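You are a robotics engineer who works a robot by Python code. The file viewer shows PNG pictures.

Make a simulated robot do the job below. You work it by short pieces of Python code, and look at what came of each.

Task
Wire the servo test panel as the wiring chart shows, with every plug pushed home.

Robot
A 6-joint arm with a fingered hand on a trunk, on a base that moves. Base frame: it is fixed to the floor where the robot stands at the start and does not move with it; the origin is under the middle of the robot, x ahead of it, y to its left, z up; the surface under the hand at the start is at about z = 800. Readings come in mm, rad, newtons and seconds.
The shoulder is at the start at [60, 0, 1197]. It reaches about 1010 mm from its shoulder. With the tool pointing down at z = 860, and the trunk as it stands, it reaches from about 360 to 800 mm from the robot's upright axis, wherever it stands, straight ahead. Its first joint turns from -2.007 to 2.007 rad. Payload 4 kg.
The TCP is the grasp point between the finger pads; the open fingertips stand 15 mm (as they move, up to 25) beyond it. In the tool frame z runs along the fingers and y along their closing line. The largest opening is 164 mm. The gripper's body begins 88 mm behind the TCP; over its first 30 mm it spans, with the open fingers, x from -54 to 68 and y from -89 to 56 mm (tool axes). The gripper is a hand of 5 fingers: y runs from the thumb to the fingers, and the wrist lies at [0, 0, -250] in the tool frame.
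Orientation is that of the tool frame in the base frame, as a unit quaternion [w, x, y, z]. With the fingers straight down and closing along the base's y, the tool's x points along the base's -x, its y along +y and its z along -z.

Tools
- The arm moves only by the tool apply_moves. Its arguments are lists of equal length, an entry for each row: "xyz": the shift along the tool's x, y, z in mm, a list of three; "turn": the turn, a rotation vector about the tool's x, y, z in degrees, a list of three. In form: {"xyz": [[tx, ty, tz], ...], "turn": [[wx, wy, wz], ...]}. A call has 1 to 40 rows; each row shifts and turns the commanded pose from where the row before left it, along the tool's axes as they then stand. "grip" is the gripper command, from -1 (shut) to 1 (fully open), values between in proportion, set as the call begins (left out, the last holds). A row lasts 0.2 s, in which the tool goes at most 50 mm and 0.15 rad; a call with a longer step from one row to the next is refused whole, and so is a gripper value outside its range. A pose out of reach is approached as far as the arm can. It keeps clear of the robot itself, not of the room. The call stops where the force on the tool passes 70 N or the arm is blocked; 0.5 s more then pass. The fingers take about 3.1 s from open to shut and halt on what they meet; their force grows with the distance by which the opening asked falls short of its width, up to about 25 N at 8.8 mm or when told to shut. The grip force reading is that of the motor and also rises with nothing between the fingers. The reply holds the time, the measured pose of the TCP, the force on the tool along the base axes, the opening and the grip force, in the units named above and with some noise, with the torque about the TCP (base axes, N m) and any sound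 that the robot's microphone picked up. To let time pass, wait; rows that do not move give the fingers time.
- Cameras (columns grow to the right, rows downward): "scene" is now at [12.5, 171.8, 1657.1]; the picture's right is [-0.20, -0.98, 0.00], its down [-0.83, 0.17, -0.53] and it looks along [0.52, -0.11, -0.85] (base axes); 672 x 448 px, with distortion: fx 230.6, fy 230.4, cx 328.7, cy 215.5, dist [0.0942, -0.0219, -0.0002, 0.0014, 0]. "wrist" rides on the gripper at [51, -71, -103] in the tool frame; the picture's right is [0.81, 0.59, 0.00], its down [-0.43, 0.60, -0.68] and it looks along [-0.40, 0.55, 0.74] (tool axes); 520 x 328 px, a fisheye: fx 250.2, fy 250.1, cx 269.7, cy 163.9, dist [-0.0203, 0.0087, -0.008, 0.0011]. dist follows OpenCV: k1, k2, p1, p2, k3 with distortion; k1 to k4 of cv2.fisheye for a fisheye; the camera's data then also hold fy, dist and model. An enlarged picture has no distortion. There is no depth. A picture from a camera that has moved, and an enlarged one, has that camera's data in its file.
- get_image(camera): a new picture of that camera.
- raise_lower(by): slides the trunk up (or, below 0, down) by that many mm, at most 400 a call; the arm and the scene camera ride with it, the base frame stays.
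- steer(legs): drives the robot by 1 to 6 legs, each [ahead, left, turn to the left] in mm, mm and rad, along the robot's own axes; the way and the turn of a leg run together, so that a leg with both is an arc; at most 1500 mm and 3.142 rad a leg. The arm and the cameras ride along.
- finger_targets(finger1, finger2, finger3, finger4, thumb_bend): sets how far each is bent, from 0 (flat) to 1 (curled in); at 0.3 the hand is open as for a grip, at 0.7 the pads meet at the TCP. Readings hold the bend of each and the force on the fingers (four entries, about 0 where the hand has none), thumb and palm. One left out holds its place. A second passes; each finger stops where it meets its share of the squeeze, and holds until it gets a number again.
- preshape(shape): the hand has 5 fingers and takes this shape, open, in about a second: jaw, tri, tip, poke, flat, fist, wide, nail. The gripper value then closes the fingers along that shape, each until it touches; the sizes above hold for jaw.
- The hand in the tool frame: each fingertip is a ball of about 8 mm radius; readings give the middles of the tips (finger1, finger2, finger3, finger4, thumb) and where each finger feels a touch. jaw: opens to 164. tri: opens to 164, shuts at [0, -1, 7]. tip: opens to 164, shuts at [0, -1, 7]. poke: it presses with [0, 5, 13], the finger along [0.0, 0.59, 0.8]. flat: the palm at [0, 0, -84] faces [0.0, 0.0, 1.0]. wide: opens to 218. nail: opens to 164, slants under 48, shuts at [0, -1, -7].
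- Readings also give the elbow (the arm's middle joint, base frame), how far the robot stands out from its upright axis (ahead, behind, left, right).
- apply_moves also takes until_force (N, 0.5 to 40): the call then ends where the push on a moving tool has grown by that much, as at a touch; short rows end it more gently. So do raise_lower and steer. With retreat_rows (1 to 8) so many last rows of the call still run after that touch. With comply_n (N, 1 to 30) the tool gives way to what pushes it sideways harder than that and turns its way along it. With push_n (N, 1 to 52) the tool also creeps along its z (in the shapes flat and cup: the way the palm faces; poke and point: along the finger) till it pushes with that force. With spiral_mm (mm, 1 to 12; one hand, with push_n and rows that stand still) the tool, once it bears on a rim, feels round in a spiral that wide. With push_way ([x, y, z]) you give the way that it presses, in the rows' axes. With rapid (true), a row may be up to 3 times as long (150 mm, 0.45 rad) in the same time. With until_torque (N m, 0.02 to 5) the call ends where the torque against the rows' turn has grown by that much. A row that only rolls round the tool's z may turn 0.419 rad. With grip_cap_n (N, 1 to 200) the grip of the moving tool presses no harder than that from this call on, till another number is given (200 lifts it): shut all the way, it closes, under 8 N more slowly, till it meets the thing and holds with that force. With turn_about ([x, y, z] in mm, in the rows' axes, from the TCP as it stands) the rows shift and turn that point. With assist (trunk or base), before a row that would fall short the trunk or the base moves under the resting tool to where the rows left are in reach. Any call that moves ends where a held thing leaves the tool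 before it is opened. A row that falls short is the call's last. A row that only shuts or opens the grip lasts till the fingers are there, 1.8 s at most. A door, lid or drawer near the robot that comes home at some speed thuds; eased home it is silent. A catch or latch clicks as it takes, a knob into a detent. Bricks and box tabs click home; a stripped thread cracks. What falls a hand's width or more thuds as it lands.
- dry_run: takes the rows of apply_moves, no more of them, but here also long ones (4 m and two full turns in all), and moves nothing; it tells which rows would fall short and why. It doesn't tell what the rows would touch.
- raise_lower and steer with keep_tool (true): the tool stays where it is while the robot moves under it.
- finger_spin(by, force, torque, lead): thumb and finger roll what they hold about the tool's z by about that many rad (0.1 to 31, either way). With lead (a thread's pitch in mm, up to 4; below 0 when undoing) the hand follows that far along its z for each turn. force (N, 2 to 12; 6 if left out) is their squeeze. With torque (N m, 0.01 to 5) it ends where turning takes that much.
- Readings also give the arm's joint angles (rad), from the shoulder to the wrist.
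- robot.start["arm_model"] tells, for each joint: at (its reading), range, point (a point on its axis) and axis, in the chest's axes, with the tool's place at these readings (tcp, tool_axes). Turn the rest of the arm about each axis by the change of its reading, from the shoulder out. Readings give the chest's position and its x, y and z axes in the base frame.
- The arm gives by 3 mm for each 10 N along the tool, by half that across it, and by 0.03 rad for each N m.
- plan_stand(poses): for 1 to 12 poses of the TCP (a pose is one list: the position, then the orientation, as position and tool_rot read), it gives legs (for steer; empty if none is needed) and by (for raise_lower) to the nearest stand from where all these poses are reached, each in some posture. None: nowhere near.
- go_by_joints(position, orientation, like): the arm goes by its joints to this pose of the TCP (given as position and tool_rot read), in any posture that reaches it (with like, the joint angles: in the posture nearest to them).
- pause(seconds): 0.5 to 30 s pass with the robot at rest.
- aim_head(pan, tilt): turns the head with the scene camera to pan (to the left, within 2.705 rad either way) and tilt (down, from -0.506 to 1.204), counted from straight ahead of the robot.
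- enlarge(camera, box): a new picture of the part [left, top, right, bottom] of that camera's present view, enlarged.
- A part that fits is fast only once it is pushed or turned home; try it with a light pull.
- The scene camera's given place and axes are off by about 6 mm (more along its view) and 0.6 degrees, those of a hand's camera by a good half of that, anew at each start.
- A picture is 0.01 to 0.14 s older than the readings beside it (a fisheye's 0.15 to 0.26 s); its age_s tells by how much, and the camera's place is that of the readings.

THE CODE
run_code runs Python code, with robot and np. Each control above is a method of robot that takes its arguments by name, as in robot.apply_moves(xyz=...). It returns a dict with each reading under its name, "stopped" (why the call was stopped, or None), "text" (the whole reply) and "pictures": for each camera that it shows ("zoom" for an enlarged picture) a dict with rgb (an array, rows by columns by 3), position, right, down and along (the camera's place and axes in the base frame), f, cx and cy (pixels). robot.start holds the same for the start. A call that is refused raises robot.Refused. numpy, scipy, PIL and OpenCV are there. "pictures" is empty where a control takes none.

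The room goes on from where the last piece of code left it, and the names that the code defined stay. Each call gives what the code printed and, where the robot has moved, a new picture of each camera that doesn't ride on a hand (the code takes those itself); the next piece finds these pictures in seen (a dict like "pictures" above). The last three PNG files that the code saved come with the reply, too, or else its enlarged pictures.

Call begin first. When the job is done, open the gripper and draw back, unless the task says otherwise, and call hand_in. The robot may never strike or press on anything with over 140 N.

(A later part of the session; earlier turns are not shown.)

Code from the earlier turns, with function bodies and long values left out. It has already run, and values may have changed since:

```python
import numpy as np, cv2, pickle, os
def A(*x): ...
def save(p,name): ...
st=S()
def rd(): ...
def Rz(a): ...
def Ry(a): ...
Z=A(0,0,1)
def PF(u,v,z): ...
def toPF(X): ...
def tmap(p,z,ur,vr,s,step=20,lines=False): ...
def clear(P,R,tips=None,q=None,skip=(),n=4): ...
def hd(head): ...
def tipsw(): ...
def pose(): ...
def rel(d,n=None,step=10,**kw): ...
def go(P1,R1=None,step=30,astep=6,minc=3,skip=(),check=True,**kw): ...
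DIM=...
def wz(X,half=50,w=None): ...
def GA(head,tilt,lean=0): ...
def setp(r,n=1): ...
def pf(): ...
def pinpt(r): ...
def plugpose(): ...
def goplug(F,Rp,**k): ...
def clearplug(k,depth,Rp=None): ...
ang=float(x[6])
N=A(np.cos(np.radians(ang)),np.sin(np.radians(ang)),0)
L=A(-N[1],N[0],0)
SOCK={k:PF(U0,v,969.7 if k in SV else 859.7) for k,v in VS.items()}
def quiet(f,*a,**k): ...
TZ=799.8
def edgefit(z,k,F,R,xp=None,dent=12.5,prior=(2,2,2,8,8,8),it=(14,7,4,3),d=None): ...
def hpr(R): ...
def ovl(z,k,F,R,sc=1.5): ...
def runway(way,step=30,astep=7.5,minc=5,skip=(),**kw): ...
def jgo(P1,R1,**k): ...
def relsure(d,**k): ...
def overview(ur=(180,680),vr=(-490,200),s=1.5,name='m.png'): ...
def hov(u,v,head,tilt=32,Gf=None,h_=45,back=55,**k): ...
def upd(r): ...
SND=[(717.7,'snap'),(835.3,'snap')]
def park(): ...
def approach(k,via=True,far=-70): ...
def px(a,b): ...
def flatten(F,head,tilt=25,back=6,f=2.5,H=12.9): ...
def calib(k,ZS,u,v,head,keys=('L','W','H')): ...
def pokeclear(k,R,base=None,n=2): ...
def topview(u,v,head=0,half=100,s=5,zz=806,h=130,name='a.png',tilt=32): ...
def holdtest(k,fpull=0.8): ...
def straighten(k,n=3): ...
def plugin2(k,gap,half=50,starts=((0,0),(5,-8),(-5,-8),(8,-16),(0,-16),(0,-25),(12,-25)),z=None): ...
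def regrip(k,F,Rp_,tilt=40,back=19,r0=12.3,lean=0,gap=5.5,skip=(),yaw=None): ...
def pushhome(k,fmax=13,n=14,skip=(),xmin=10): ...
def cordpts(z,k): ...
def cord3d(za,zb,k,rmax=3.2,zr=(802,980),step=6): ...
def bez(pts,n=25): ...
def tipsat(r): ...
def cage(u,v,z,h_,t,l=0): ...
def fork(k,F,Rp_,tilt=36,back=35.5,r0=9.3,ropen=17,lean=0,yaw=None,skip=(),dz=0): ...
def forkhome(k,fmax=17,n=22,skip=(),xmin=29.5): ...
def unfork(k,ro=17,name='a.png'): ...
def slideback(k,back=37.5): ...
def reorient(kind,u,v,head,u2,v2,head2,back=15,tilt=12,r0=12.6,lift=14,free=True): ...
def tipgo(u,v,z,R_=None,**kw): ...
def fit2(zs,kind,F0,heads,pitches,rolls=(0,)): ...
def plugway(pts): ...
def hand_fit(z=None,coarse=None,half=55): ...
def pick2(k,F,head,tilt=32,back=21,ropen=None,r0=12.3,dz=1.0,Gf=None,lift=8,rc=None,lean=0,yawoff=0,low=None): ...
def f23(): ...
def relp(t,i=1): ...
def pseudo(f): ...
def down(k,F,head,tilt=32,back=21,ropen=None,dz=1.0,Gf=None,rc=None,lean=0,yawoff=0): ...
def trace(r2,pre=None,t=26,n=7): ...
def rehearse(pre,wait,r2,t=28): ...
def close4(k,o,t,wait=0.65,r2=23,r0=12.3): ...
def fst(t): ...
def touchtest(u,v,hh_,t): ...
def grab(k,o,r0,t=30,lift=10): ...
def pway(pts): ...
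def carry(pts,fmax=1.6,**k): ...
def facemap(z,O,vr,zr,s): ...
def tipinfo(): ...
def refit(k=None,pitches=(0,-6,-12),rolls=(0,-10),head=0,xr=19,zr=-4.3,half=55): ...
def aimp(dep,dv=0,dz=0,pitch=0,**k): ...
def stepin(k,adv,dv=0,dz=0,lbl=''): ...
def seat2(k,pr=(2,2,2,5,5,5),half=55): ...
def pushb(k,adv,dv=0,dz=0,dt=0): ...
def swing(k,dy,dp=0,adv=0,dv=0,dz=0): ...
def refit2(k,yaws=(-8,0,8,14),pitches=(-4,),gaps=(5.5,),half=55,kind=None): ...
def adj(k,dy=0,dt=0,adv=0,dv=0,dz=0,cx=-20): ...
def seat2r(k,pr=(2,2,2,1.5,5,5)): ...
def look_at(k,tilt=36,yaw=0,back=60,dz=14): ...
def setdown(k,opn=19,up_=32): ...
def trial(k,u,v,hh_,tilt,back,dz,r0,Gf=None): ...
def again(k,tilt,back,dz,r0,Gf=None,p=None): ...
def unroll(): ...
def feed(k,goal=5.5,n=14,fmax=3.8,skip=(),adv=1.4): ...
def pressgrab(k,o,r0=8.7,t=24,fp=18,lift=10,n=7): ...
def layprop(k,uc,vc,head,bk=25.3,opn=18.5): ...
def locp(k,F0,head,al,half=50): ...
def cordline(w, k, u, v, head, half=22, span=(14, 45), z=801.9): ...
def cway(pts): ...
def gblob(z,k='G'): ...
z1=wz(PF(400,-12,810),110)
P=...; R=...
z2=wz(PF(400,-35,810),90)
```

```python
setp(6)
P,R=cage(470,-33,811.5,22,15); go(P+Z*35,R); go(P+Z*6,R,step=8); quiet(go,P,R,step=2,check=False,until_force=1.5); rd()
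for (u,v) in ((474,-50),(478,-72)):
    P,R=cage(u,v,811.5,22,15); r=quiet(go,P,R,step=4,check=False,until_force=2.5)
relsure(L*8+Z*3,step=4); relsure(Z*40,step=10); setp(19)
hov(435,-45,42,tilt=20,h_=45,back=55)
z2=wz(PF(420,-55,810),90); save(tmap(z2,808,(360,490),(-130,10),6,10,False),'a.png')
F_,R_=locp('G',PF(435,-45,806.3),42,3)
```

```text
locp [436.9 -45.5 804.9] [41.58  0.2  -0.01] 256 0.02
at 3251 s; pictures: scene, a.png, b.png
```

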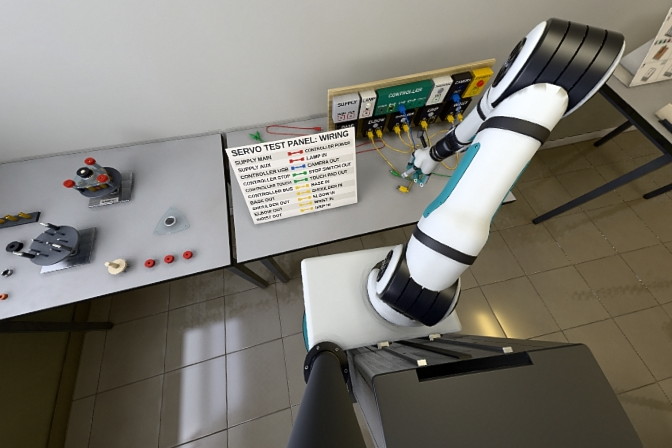

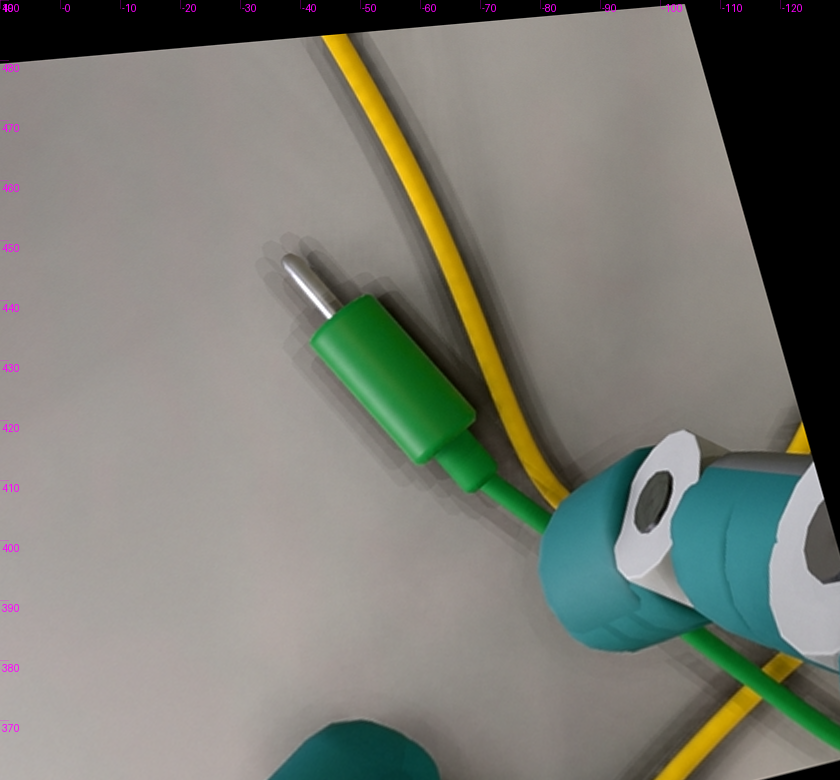

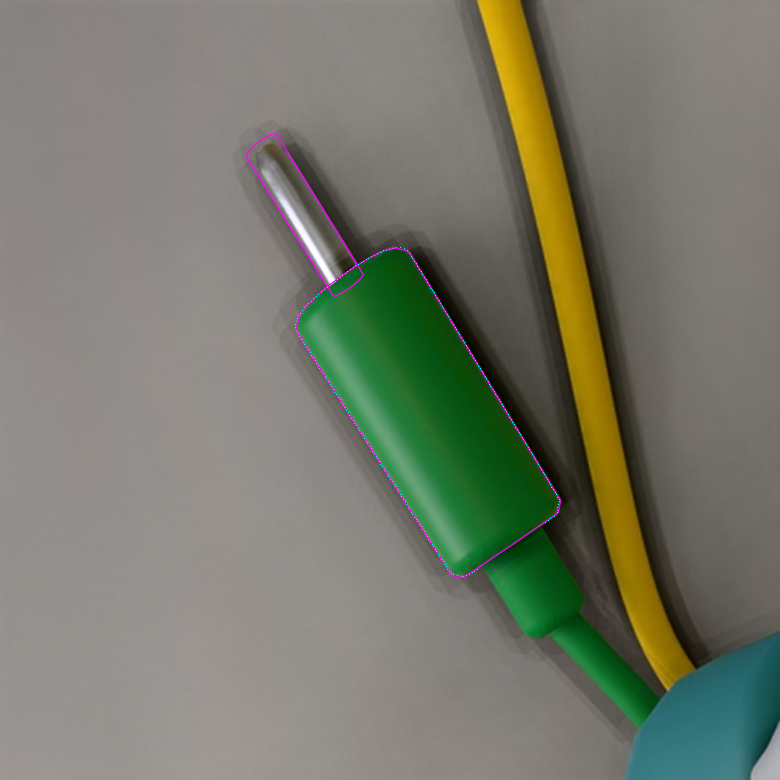

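```python
head=hpr(R_)[0]
o=down('G',F_,head,tilt=28,back=2,dz=0.5,ropen=16.2)
if o:
    a=hd(head); quiet(rel,-a*18,step=2,until_force=3); rd()
    z=wz(o[0]-a*14,55); F1,R1,inf=edgefit(z,'G',o[0],o[1],prior=(3,3,1.5,1,3,4)); P,R=pose()
    print(R1.T@(F1-(P+R@pinpt(13.6))),hpr(R1),inf['n'],st.r['finger forces'],st.r['mean force']); save(ovl(z,'G',F1,R1),'a.png')
```

```text
touch z [810.1 810.5] (0.6, 0.0) pre [ 1.7  -0.28 -5.04] 231 0.032
[18.94  0.1  -3.79] [41.02 -1.76 -0.57] 226 [0.0, 0.0, 0.0, 0.1, 0.0, 0.0] [-0.08, 0.16, 0.57]
at 3261 s; pictures: scene, a.png
```

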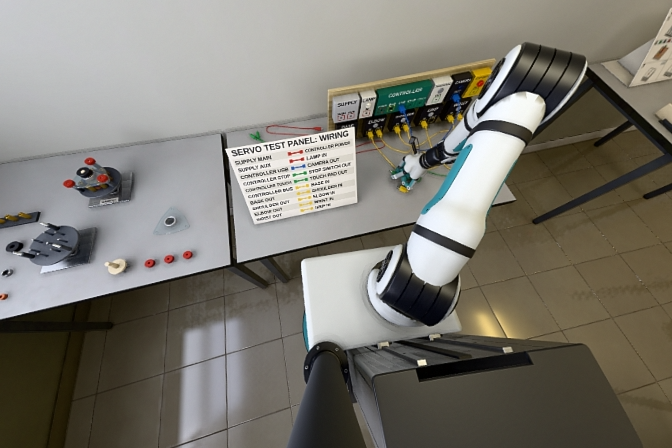

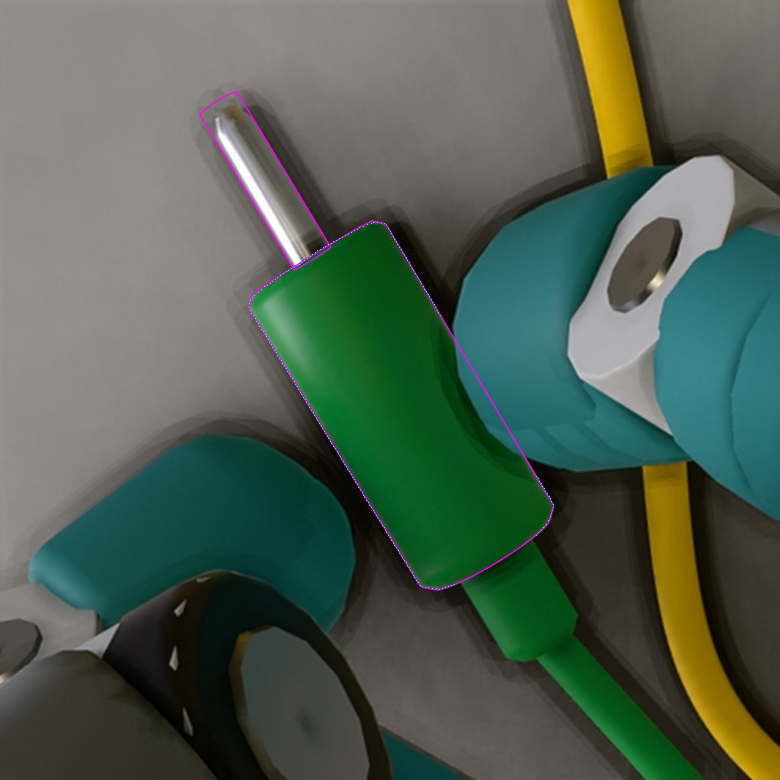

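```python
def unroll():
    P,R=pose(); Rp_=R@st.Rh; e=hpr(Rp_); st.Rh=R.T@(Rz(ang+e[0])@Ry(e[1]))
def rfit(name='a.png',lbl=''):
    P,R=pose(); unroll(); F0=P+R@st.Fh; R0=R@st.Rh; z=wz(F0-R0[:,0]*8,55); st.z=z
    F_,R_,inf=edgefit(z,st.k,F0,R0,prior=(4,4,4,0.01,12,12)); st.inf=inf
    if inf['n']>=45 and inf['rms']<0.08 and np.linalg.norm(F_-F0)<8: st.Fh=R.T@(F_-P); st.Rh=R.T@R_; unroll(); R_=R@st.Rh
    else: print('BAD FIT',inf['n']); F_,R_=F0,R0
    tp=st.r['fingertips']; pin=P+R@(A(tp[0])+A(tp[3]))/2; st.rel=R_.T@(F_-pin)
    print(lbl,'plug',np.round(toPF(F_),1),np.round(hpr(R_)[:2],1),'rel',np.round(st.rel,1),'n',inf['n'],pf(),'x',tp[0][0],tp[3][0])
    if name: save(ovl(z,st.k,F_,R_),name)
    return F_,R_
setp(8.7); P,R=pose(); st.k='G'; st.Rh=R.T@R1; st.Fh=R.T@(F1-P); print(pf())
relsure(Z*12,step=3); rd(); rd(); rfit()
if min(pf())>1:
    carry([(440,-41,824,70,3),(436,-35,826,100,8)])
    rfit(); z=wz(PF(445,-62,802),90); save(tmap(z,802,(390,500),(-120,0),7,10,False),'m.png')
```

```text
(7.5, 4.7)
BAD FIT 86
 plug [436.6 -47.7 818. ] [41.  -1.7] rel [19.8  0.  -2.6] n 86 (0.0, 0.1) x 8.8 -8.9
at 3264 s; pictures: scene, a.png
```

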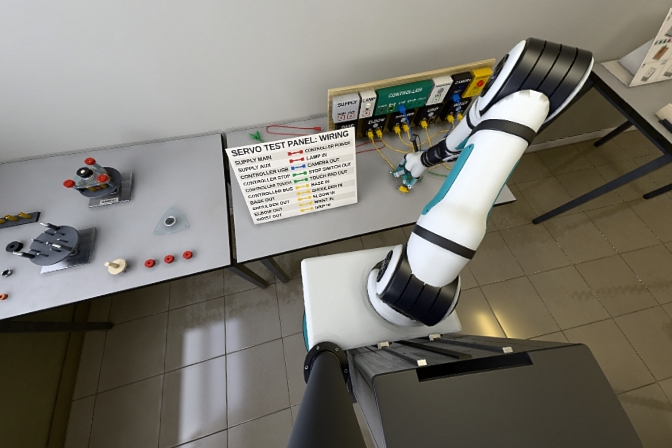

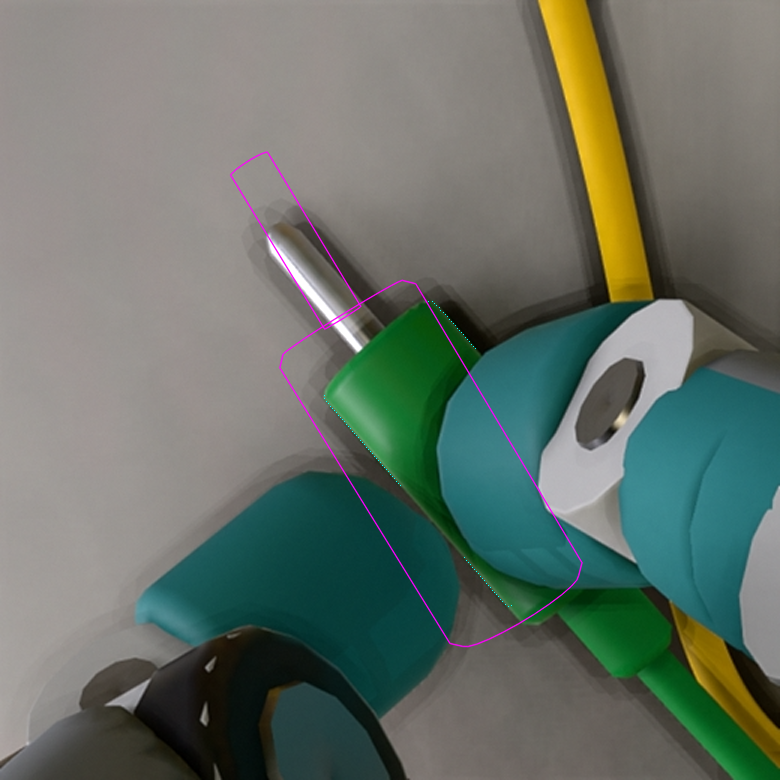

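```python
setp(19); relsure(Z*20,step=10)
hov(433,-47,48,tilt=20,h_=45,back=55)
z2=wz(PF(420,-55,810),90); save(tmap(z2,806,(360,490),(-130,10),6,10,False),'a.png')
F_,R_=locp('G',PF(433,-47,806.3),50,3)
```

```text
locp [431.6 -47.  804.6] [52.54 -0.1   0.06] 251 0.02
at 3267 s; pictures: scene, a.png, b.png
```

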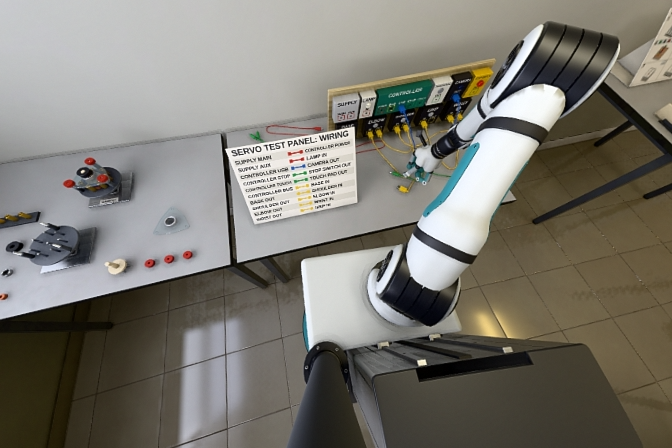

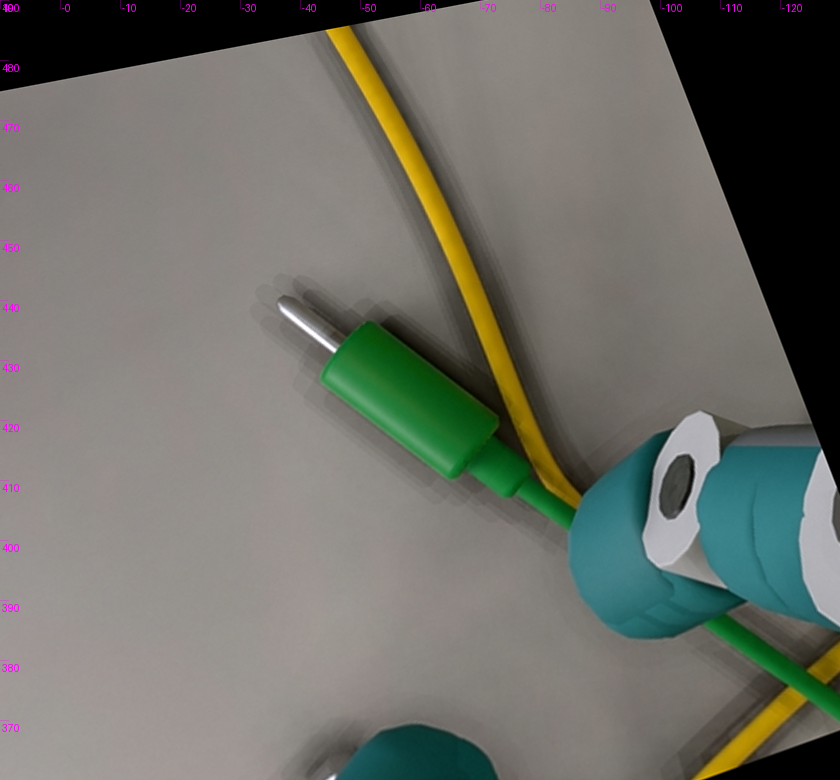

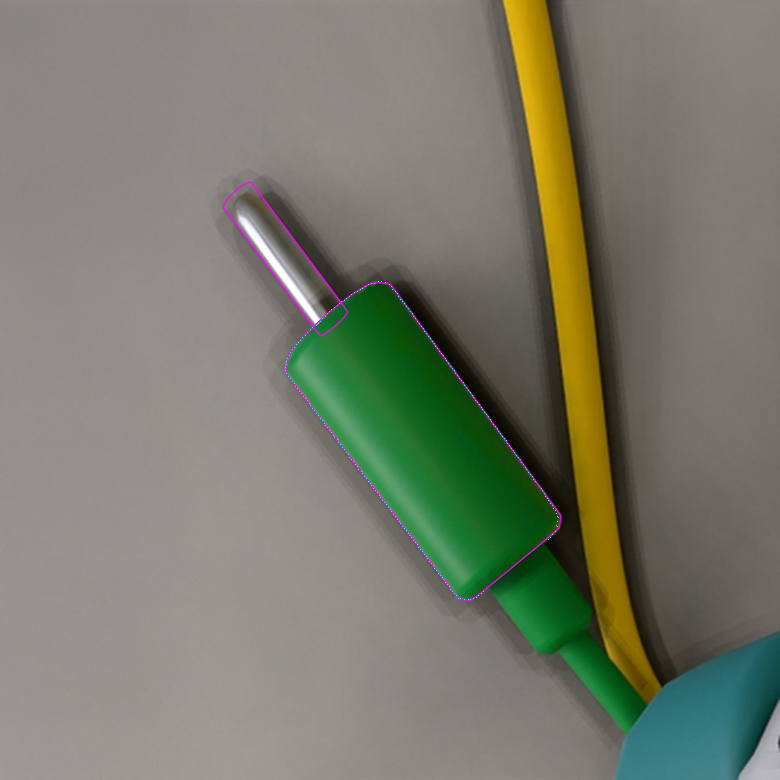

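```python
def slidein(k,F_,head,tilt,b0,b1,dz=0.2,ropen=16.2,Gf=None):
    o=down(k,F_,head,tilt=tilt,back=b0,dz=dz+0.3,ropen=ropen,Gf=Gf)
    if not o: return None
    a=hd(head); quiet(rel,-a*(b1-b0+0.8),step=2,until_force=3)
    quiet(rel,-Z*3,step=0.5,until_force=1.5); relsure(Z*dz,n=1,filt=0); rd()
    z=wz(o[0]-a*14,55); F1,R1,inf=edgefit(z,k,o[0],o[1],prior=(3,3,1.5,0.01,3,4)); P,R=pose()
    print('slid',np.round(R1.T@(F1-(P+R@pinpt(13.6))),1),hpr(R1),inf['n'],pf(),st.r['mean force']); return F1,R1
def close(k,o,r0,lift=10):
    setp(r0); P,R=pose(); st.k=k; st.Rh=R.T@o[1]; st.Fh=R.T@(o[0]-P); print('closed',pf(),st.r['ft_force'][2],end=' ')
    relsure(Z*lift,step=3); rd(); rd(); rfit(); return min(pf())>0.8
head=hpr(R_)[0]
o=slidein('G',F_,head,22,2,16)
if o and close('G',o,10.0,12):
    carry([(437,-41,824,75,3),(436,-35,828,100,8)])
    rfit(); z=wz(PF(445,-62,802),90); save(tmap(z,802,(390,500),(-120,0),7,10,False),'m.png')
```

```text
touch z [810.2 809.7] (0.1, 0.0) pre [ 0.92 -0.89 -5.6 ] 212 0.044
slid [18.6  1.3 -3.8] [53.31  1.76 -0.23] 200 (0.1, 0.2) [0.07, 0.27, 0.05]
closed (5.7, 6.9) 3.0  plug [432.6 -46.4 815.9] [53.3  0.4] rel [18.5  0.7 -5.5] n 126 (5.8, 5.4) x 10.9 -10.9
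(437, -41, 824, 75, 3) F [ 0.1 -0.  -0.2] (5.6, 5.4)
(436, -35, 828, 100, 8) F [ 0.1 -0.1 -0.3] (5.6, 5.4)
 plug [436.3 -35.  827.6] [99.7  8.1] rel [18.6  0.7 -5.6] n 123 (5.6, 5.4) x 10.9 -10.9
at 3287 s; pictures: scene, a.png, m.png
```

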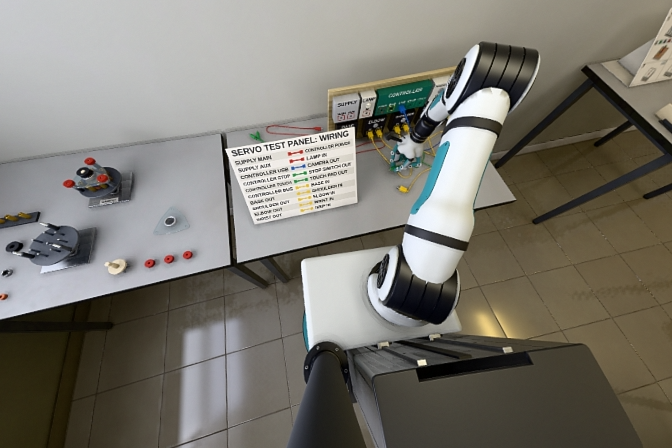

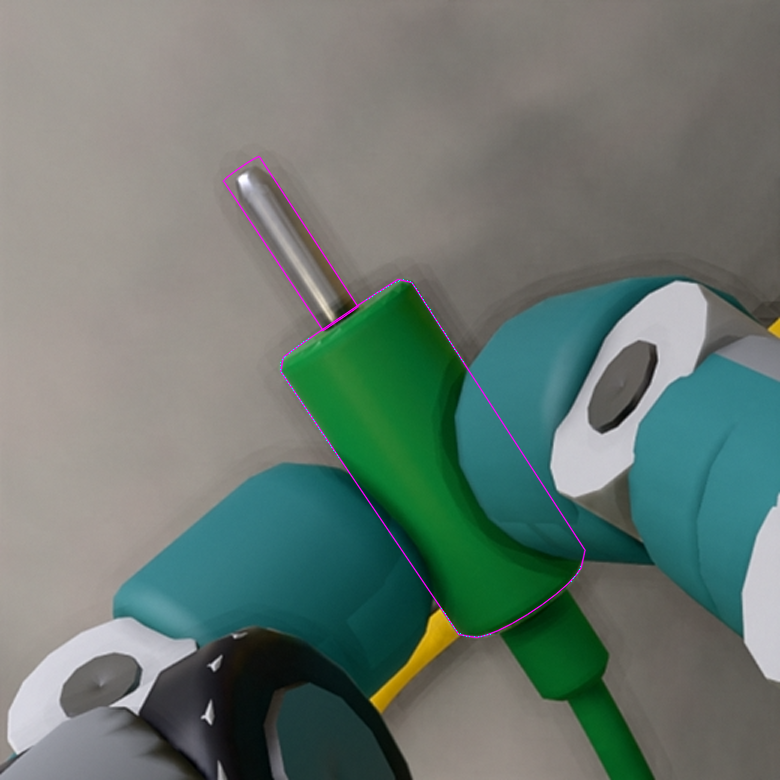

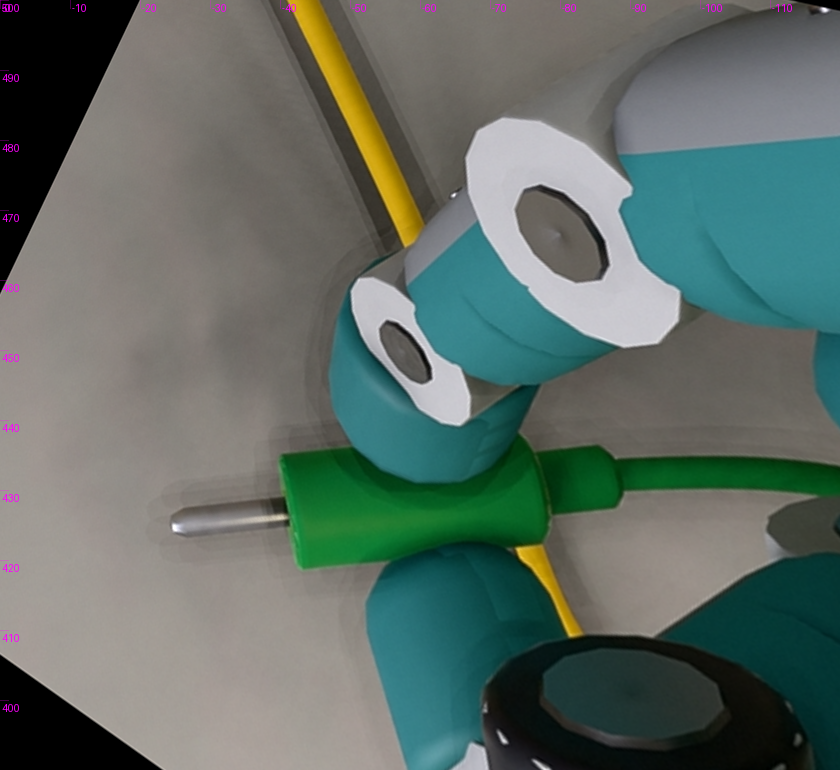

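```python
def propgrip(k,uc,vc,head,bk=25.0,back=15.5,opn=15.5):
    a=hd(head); al=np.degrees(np.arctan(4.0/bk)); Rp=Rz(ang+head)@Ry(al)
    F0=PF(uc,vc,TZ+DIM[k]['H']/2-1.2)+a*bk
    goplug(F0+Z*9,Rp,step=10,astep=3,minc=0); rd(); rfit(None)
    quiet(goplug,F0+Z*3.0,Rp,step=3,check=False)
    quiet(rel,-Z*3.0,step=0.8,until_force=0.9); rd(); rfit(None,'down')
    x0=st.rel[0]; Fp,Rp_=plugpose()
    setp(opn); relsure(a*(x0-back),n=2,filt=0)
    quiet(rel,-Z*9,step=0.8,until_force=1.5); relsure(Z*0.3,n=1,filt=0); rd()
    z=wz(Fp-a*14,55); F1,R1,inf=edgefit(z,k,Fp,Rp_,prior=(5,3,2,0.01,6,8)); P,R=pose()
    print('caged',np.round(R1.T@(F1-(P+R@pinpt(13.6))),1),hpr(R1),inf['n'],pf(),[round(toPF(x)[2]-TZ,1) for x in tipsw()]); save(ovl(z,k,F1,R1),'a.png'); return F1,R1
o=propgrip('G',438,-69.3,104)
```

```text
plug [432.  -45.  814.5] [103.9   9. ] rel [18.6  0.6 -5.3] n 124 (5.5, 5.4) x 10.9 -10.9
down plug [432.2 -44.8 805.2] [103.8   9.3] rel [18.6  0.5 -5. ] n 127 (5.6, 5.5) x 10.9 -10.9
caged [15.6  1.9 -2.9] [92.65 30.89 -3.93] 177 (0.2, 2.9) [np.float64(11.5), np.float64(42.6), np.float64(42.1), np.float64(10.4), np.float64(48.4)]
at 3300 s; pictures: scene, a.png
```

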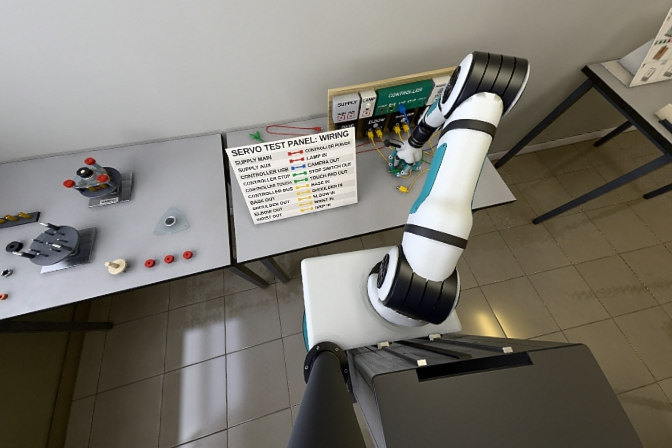

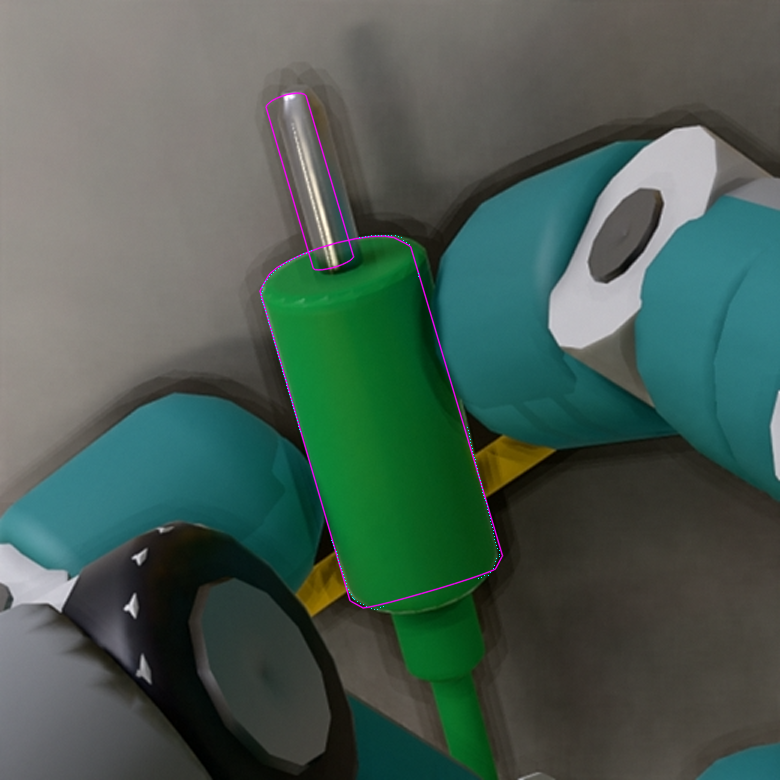

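```python
def multifit(k,yaws,pitches,xr=15.5,zs=(0,),half=55):
    P,R=pose(); pin=P+R@pinpt(13.6); z=wz(pin+Rz(ang+yaws[0])@A(4,0,0),half); out=[]
    for y in yaws:
        for p in pitches:
          for zz in zs:
            Rp=Rz(ang+y)@Ry(p); F_,R_,inf=edgefit(z,k,pin+Rp@A(xr,0,zz),Rp,prior=(5,3,3,0.01,8,8))
            print(y,p,zz,'->',np.round(hpr(R_)[:2],1),np.round(R_.T@(F_-pin),1),inf['n'],inf['rms']); out.append((inf['n']-1500*inf['rms'],len(out),F_,R_))
    _,_,F_,R_=max(out); save(ovl(z,k,F_,R_),'a.png'); return F_,R_
o=multifit('G',(92,),(-10,-3,4,10),zs=(-1,2)); print(st.r.get('touch'),np.round(toPF(o[0]),1))
```

```text
92 -10 -1 -> [82.3  1.7] [14.5  0.7 -0.8] 173 0.048
92 -10 2 -> [82.3  2. ] [14.6  0.6 -0.4] 181 0.035
92 -3 -1 -> [82.3  2. ] [14.6  0.6 -0.4] 180 0.041
92 -3 2 -> [82.3  1.9] [14.6  0.6 -0.4] 180 0.036
92 4 -1 -> [82.4  2.1] [14.6  0.6 -0.5] 180 0.036
92 4 2 -> [82.3  1.9] [14.6  0.6 -0.4] 180 0.037
92 10 -1 -> [82.4  2.3] [14.6  0.6 -0.5] 180 0.038
92 10 2 -> [82.4  2.1] [14.6  0.6 -0.4] 180 0.038
[None, None, None, [-15.7, -0.2, 16.4], None] [437.6 -45.  809.2]
at 3300 s; pictures: a.png
```

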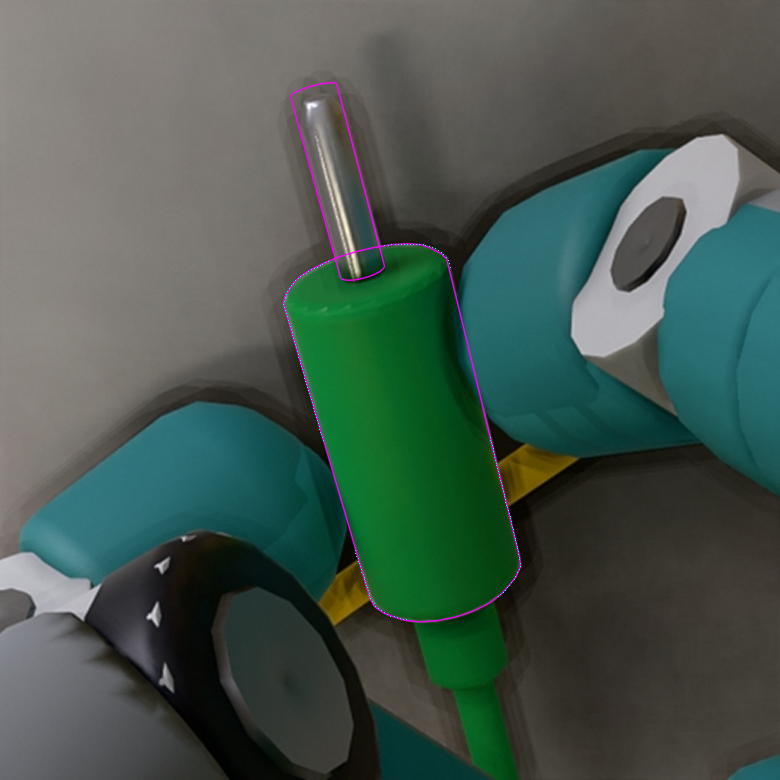

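```python
P,R=pose(); pin=P+R@pinpt(13.6); R2=GA(95,27)
quiet(go,pin+Z*0.7-R2@pinpt(13.6),R2,step=3,astep=3,check=False); rd(); print(st.r['finger forces'],st.r['mean force'])
o=multifit('G',(84,),(-3,6),zs=(0,))
```

```text
[0.1, 0.1, 0.0, 0.1, 0.0, 0.0] [-0.17, 0.54, -0.26]
84 -3 0 -> [81.7 -0.1] [15.3 -0.1 -0.3] 171 0.046
84 6 0 -> [81.8  0.1] [15.4 -0.1 -0.3] 171 0.045
at 3302 s; pictures: scene, a.png
```

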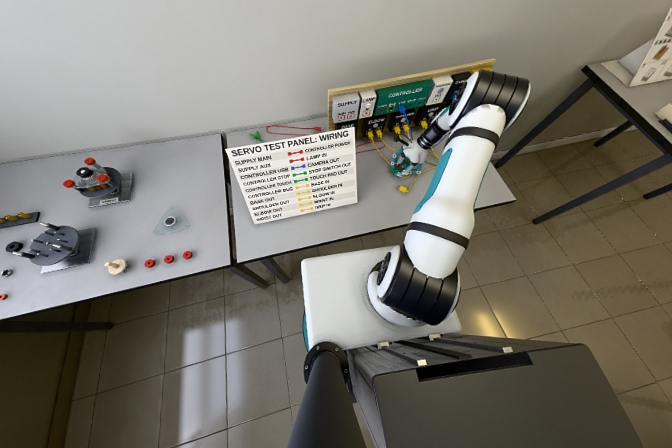

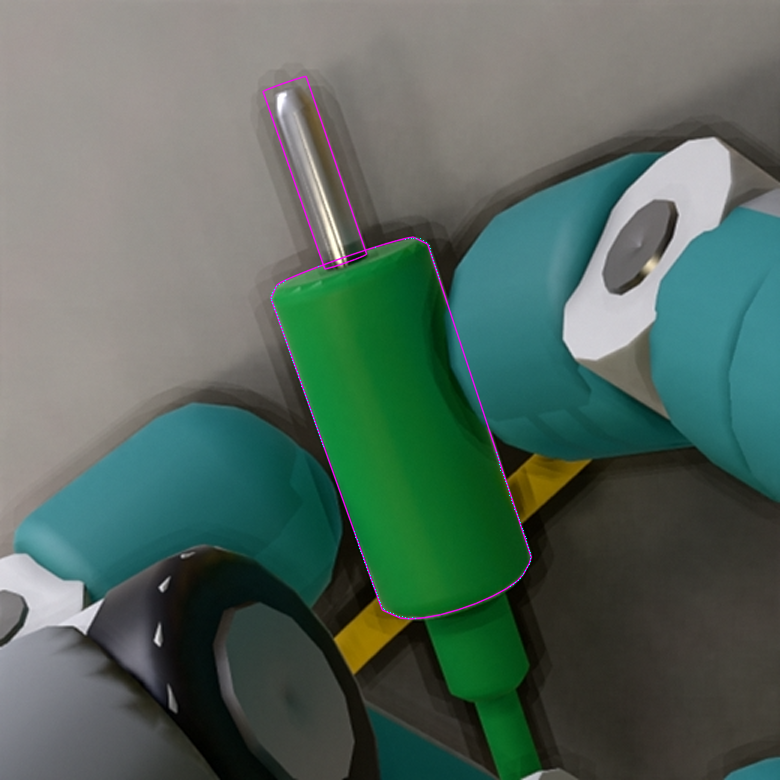

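```python
P,R=pose(); pin=P+R@pinpt(13.6); R2=GA(86,29)
quiet(go,pin-hd(86)*0.8-R2@pinpt(13.6),R2,step=3,astep=3,check=False); rd(); print(st.r['finger forces'],st.r['mean force'])
o=multifit('G',(82,),(0,),zs=(0,))
close('G',o,9.0,14); fst(29)
```

```text
[0.0, 0.1, 0.0, 0.1, 0.1, 0.0] [-0.03, -0.06, 0.35]
82 0 0 -> [80.  -0.2] [14.9 -0.3  0.1] 198 0.039
closed (6.9, 11.3) 4.8  plug [434.9 -46.  821.9] [91.8 -1.8] rel [15.6 -0.  -1.4] n 145 (6.9, 7.1) x 11.5 -12.1
[6.9, 0.1, 0.1, 7.1] [16.3 43.2 22.2] [-15.8  42.9  21.9] [11.5, -3.9, 7.7] [-12.1, -0.9, 7.4] [0.36, 0.0, -0.2]
at 3307 s; pictures: scene, a.png
```

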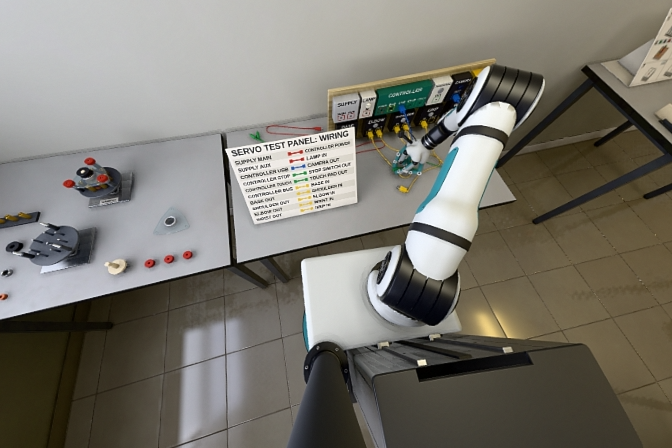

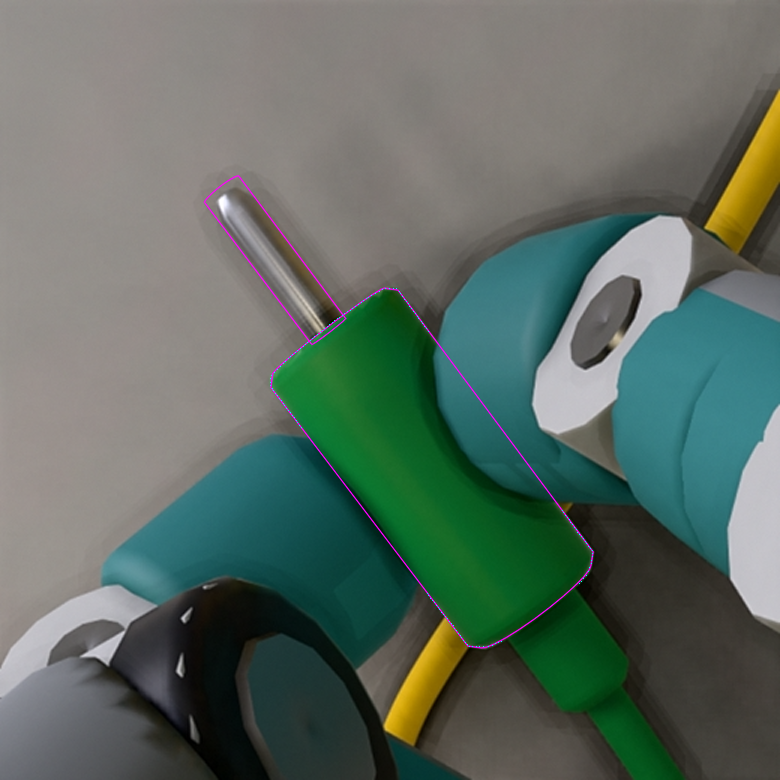

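```python
print(clearplug('STOP',9))
if carry([(437,-50,880,75,0),(460,-80,940,45,0),(510,-125,970,15,0),(550,-145,970,0,0)]):
    rfit()
    try: approach('STOP',via=False)
    except Exception as ex: print('EX',ex)
    rfit(); print(clear(*pose()))
```

```text
(0.61, 0.0, [(-0.2, 'plugUSB', 'f4l1'), (4.1, 'upper', 'f5l0'), (36.1, 'board', 'f5l0'), (36.2, 'lower', 'f4l2')])
(437, -50, 880, 75, 0) F [ 0.4  0.7 -0.4] (7.0, 6.9)
(460, -80, 940, 45, 0) F [ 0.4  0.1 -0.2] (6.9, 6.9)
(510, -125, 970, 15, 0) F [-0.1 -0.1 -0. ] (6.9, 6.8)
(550, -145, 970, 0, 0) F [ 0.1 -0.1 -0.1] (6.9, 7.0)
 plug [ 549.8 -143.5  970.3] [ 5.7 -1.5] rel [14.8  0.8 -1.4] n 131 (6.9, 7.0) x 12.1 -11.1
sight [ 0.45 -0.69  0.88] rms 0.00 BUS
at -3 gap 17.6 tip [-3.53  1.03 -0.69] hpr [ 0.17 -0.4  14.57] pinch [14.71  0.04 -1.57] F [ 0.07 -0.21 -0.39] (6.8, 7.0) face q25 0.6 0.1
 plug [ 609.  -144.6  969.4] [0.4 0. ] rel [14.7  0.5 -1.8] n 135 (6.8, 7.0) x 11.6 -11.1
[(-0.4, 'plugUSB', 'f4l1'), (13.8, 'upper', 'f5l0'), (41.7, 'lower', 'f4l2'), (45.8, 'board', 'f5l0')]
at 3324 s; pictures: scene, a.png
```

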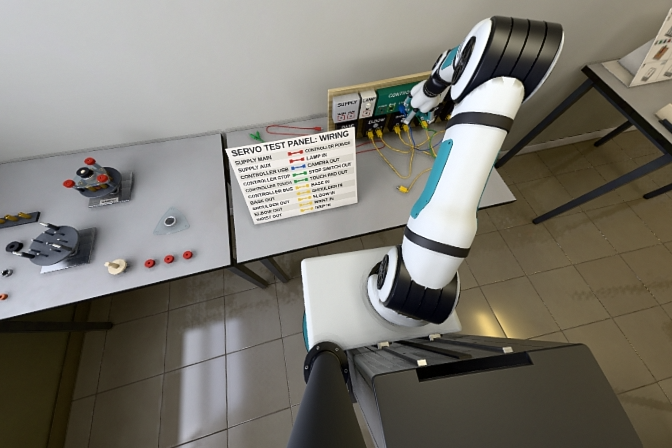

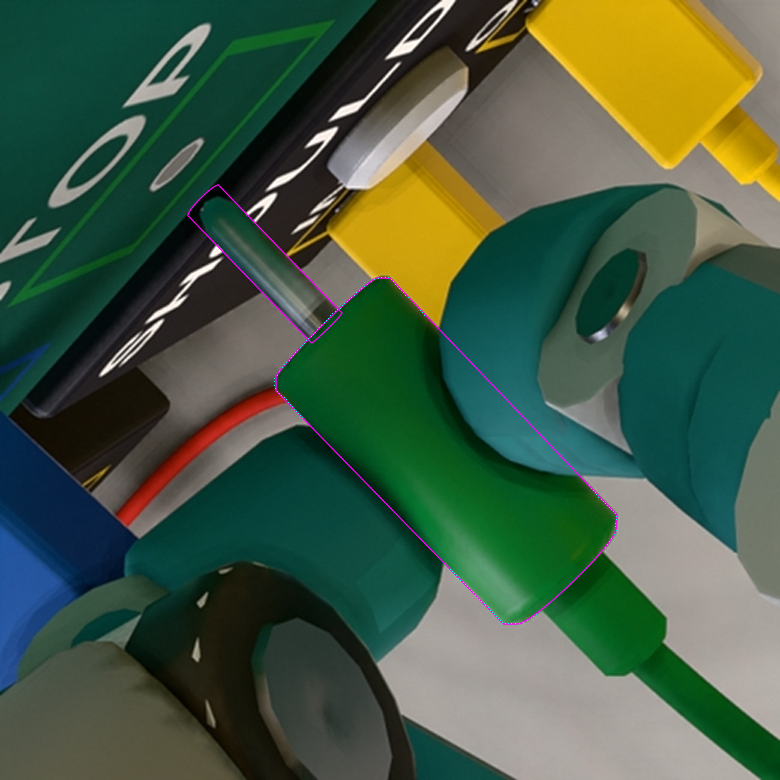

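```python
def rseat(k):
    F_,R_=quiet(rfit,None); f=toPF(st.r['mean force']); T=st.T-N*0.22*f[0]
    gap=-(F_-T)@N; t=toPF(F_+R_[:,0]*DIM[st.k]['Lm']-T); st.gap=gap
    return gap,t,hpr(R_),f
def rfeed(k,goal=5.5,n=22,fmax=4.5,skip=(),minc=0):
    gap,t,e,f=rseat(k); x0,z0=st.rel[0],st.rel[2]; e0=e.copy(); out='steps'; log=[]; Lm=DIM[st.k]['Lm']
    for i in range(n):
        lev=st.rel[0]+Lm-0.5*max(t[0],0)
        adv=min(1.5,-0.3-t[0]+0.6) if t[0]<-0.9 else (0.7 if t[0]<2.8 else (1.4 if f[0]>-2 else 1.0))
        corr=np.zeros(3) if t[0]<-0.5 else L*np.clip(np.radians(e[0]-e0[0]*(t[0]<3))*lev*0.6+0.12*f[1],-0.7,0.7)+Z*np.clip(-np.radians(e[1]-e0[1]*(t[0]<3))*lev*0.6+0.1*f[2],-0.7,0.7)
        quiet(rel,N*adv+corr,n=2,filt=0); rd()
        gap,t,e,f=rseat(k); c=clear(*pose(),skip=skip)[0]
        log.append('gap %.1f tip%s hp%s rel%s n%d F%s %s %s'%(gap,np.round(t,1),np.round(e[:2],1),np.round(st.rel,1),st.inf['n'],np.round(f,1),pf(),c if c[0]<3 else ''))
        if gap<goal: out='in'; break
        if t[0]<1.5 and f[0]<-1.6: out='rim'; break
        if st.rel[0]<x0-2.5 or min(pf())<1.0 or st.rel[2]<z0-1.5 or st.inf['n']<45: out='slip'; break
        if c[0]<minc: out='near'; break
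        if f[0]<-fmax: out='force'; break
    print('\n'.join(log)); print(out); save(ovl(st.z,st.k,*plugpose()),'a.png'); return out
st.T=st.T+N*0.5
rfeed('STOP',skip=('plugUSB',))
```

```text
gap 16.0 tip[-1.9  1.5 -0.9] hp[ 0.7 -0.5] rel[14.7  0.5 -1.7] n135 F[ 0.2 -0.1  0. ] (7.0, 6.9) 
gap 14.6 tip[-0.5  1.6 -0.9] hp[ 0.9 -0.4] rel[14.7  0.5 -1.7] n133 F[-0.2 -0.   0.3] (6.9, 6.9) 
gap 13.8 tip[ 0.3  1.6 -0.6] hp[ 1.  -0.8] rel[14.7  0.5 -1.6] n124 F[0.1 0.1 0.3] (6.9, 6.9) 
gap 13.2 tip[ 0.9  1.9 -0.4] hp[ 1.2 -0.9] rel[14.7  0.5 -1.7] n126 F[-0.2  0.2 -0.2] (6.9, 7.0) 
gap 12.7 tip[ 1.4  1.4 -0.7] hp[0.  0.2] rel[14.6  0.4 -1.7] n130 F[-0.5 -0.2 -0.4] (7.0, 6.5) 
gap 12.0 tip[ 2.1  1.2 -0.9] hp[0.  0.2] rel[16.1  1.2 -1.9] n0 F[-0.4  0.1 -0.5] (0.0, 0.0) 
slip
at 3333 s; pictures: scene, a.png
```

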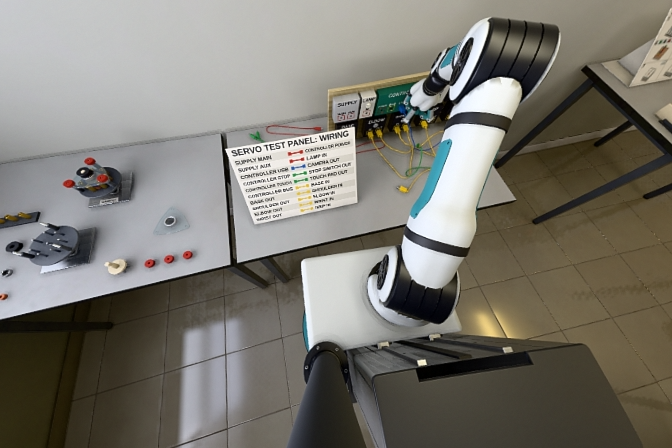

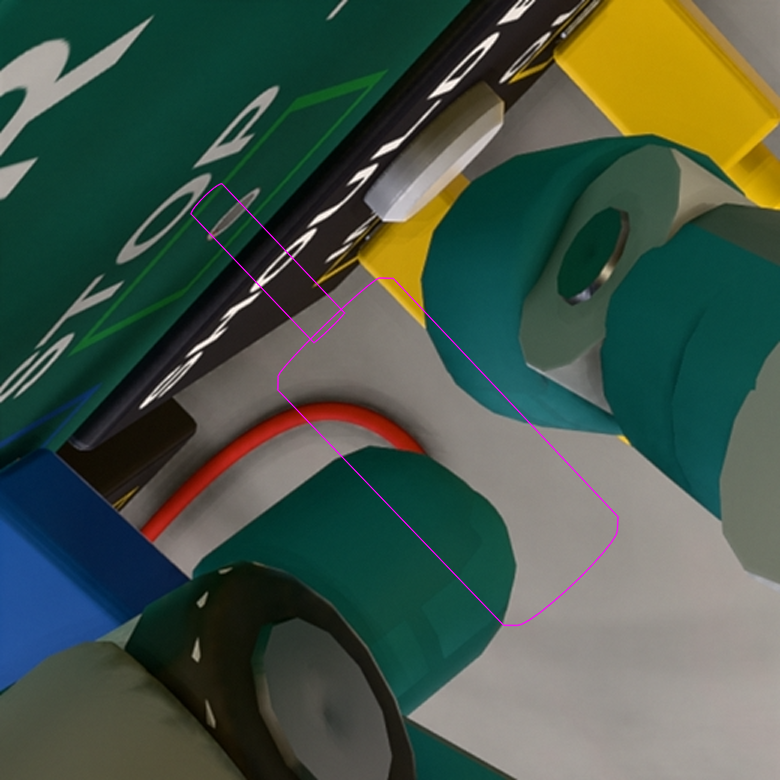

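```python
print(SND[-2:],st.r['fingertips'],st.r['bend']); print(st.r['text'])
rd(); print(st.r['fingertips'])
relsure(-N*45+Z*15,step=8); rd(); print(st.r['fingertips']); setp(20); rd()
z=wz(SOCK['STOP'],14); save(z,'b.png')
park(); overview(ur=(230,680),vr=(-490,150),s=1.9)
```

```text
[(2808.0, 'snap'), (3072.3, 'thud')] [[10.9, -4.5, 8.0], [16.3, 22.4, -32.5], [-15.8, 22.3, -32.1], [-8.3, -0.4, 5.6], [-0.1, 27.9, -39.8]] [0.67, 0.75, 0.75, 0.7, 1.0]
time: 3333.3
position: [605.2, -81.7, 977.9]
tool_rot: [0.142, -0.653, 0.727, -0.161]
ft_force: [0.2, 0.2, 0.0]
mean force: [-0.38, 0.08, -0.48]
wrist_torque: [-0.01, -0.02, 0.03]
width: 43.9
grip_force: 0.0
shape: fingers
bend: [0.67, 0.75, 0.75, 0.7, 1.0]
finger forces: [0.0, 0.0, 0.1, 0.0, 0.1, 0.0]
fingertips: [[10.9, -4.5, 8.0], [16.3, 22.4, -32.5], [-15.8, 22.3, -32.1], [-8.3, -0.4, 5.6], [-0.1, 27.9, -39.8]]
joint angles: [0.442, 0.796, 0.0, 1.421, 0.255, 0.522, 2.628]
elbow: [185.4, 74.2, 1420.5]
trunk travel left (down, up): [-728.0, 262.0]
robot x, y, heading: [-127.9, 190.3, 0.019]
stands out: [760.0, 336.0, 311.0, 356.0]
chest position: [-128.7, 188.7, 1199.1]
chest axes: [[0.9999, 0.0165, -0.0019], [-0.0165, 0.9999, 0.0002], [0.0019, -0.0002, 1.0]]
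head pan, tilt: [-0.159, 1.129]
[[10.5, -3.5, 7.1], [16.3, 22.4, -32.5], [-15.8, 22.3, -32.1], [-9.6, -3.3, 6.0], [-0.1, 27.9, -39.8]]
[[10.5, -3.5, 7.1], [16.3, 22.4, -32.5], [-15.8, 22.3, -32.1], [-9.6, -3.3, 6.0], [-0.1, 27.9, -39.8]]
at 3344 s; pictures: scene, b.png, m.png
```

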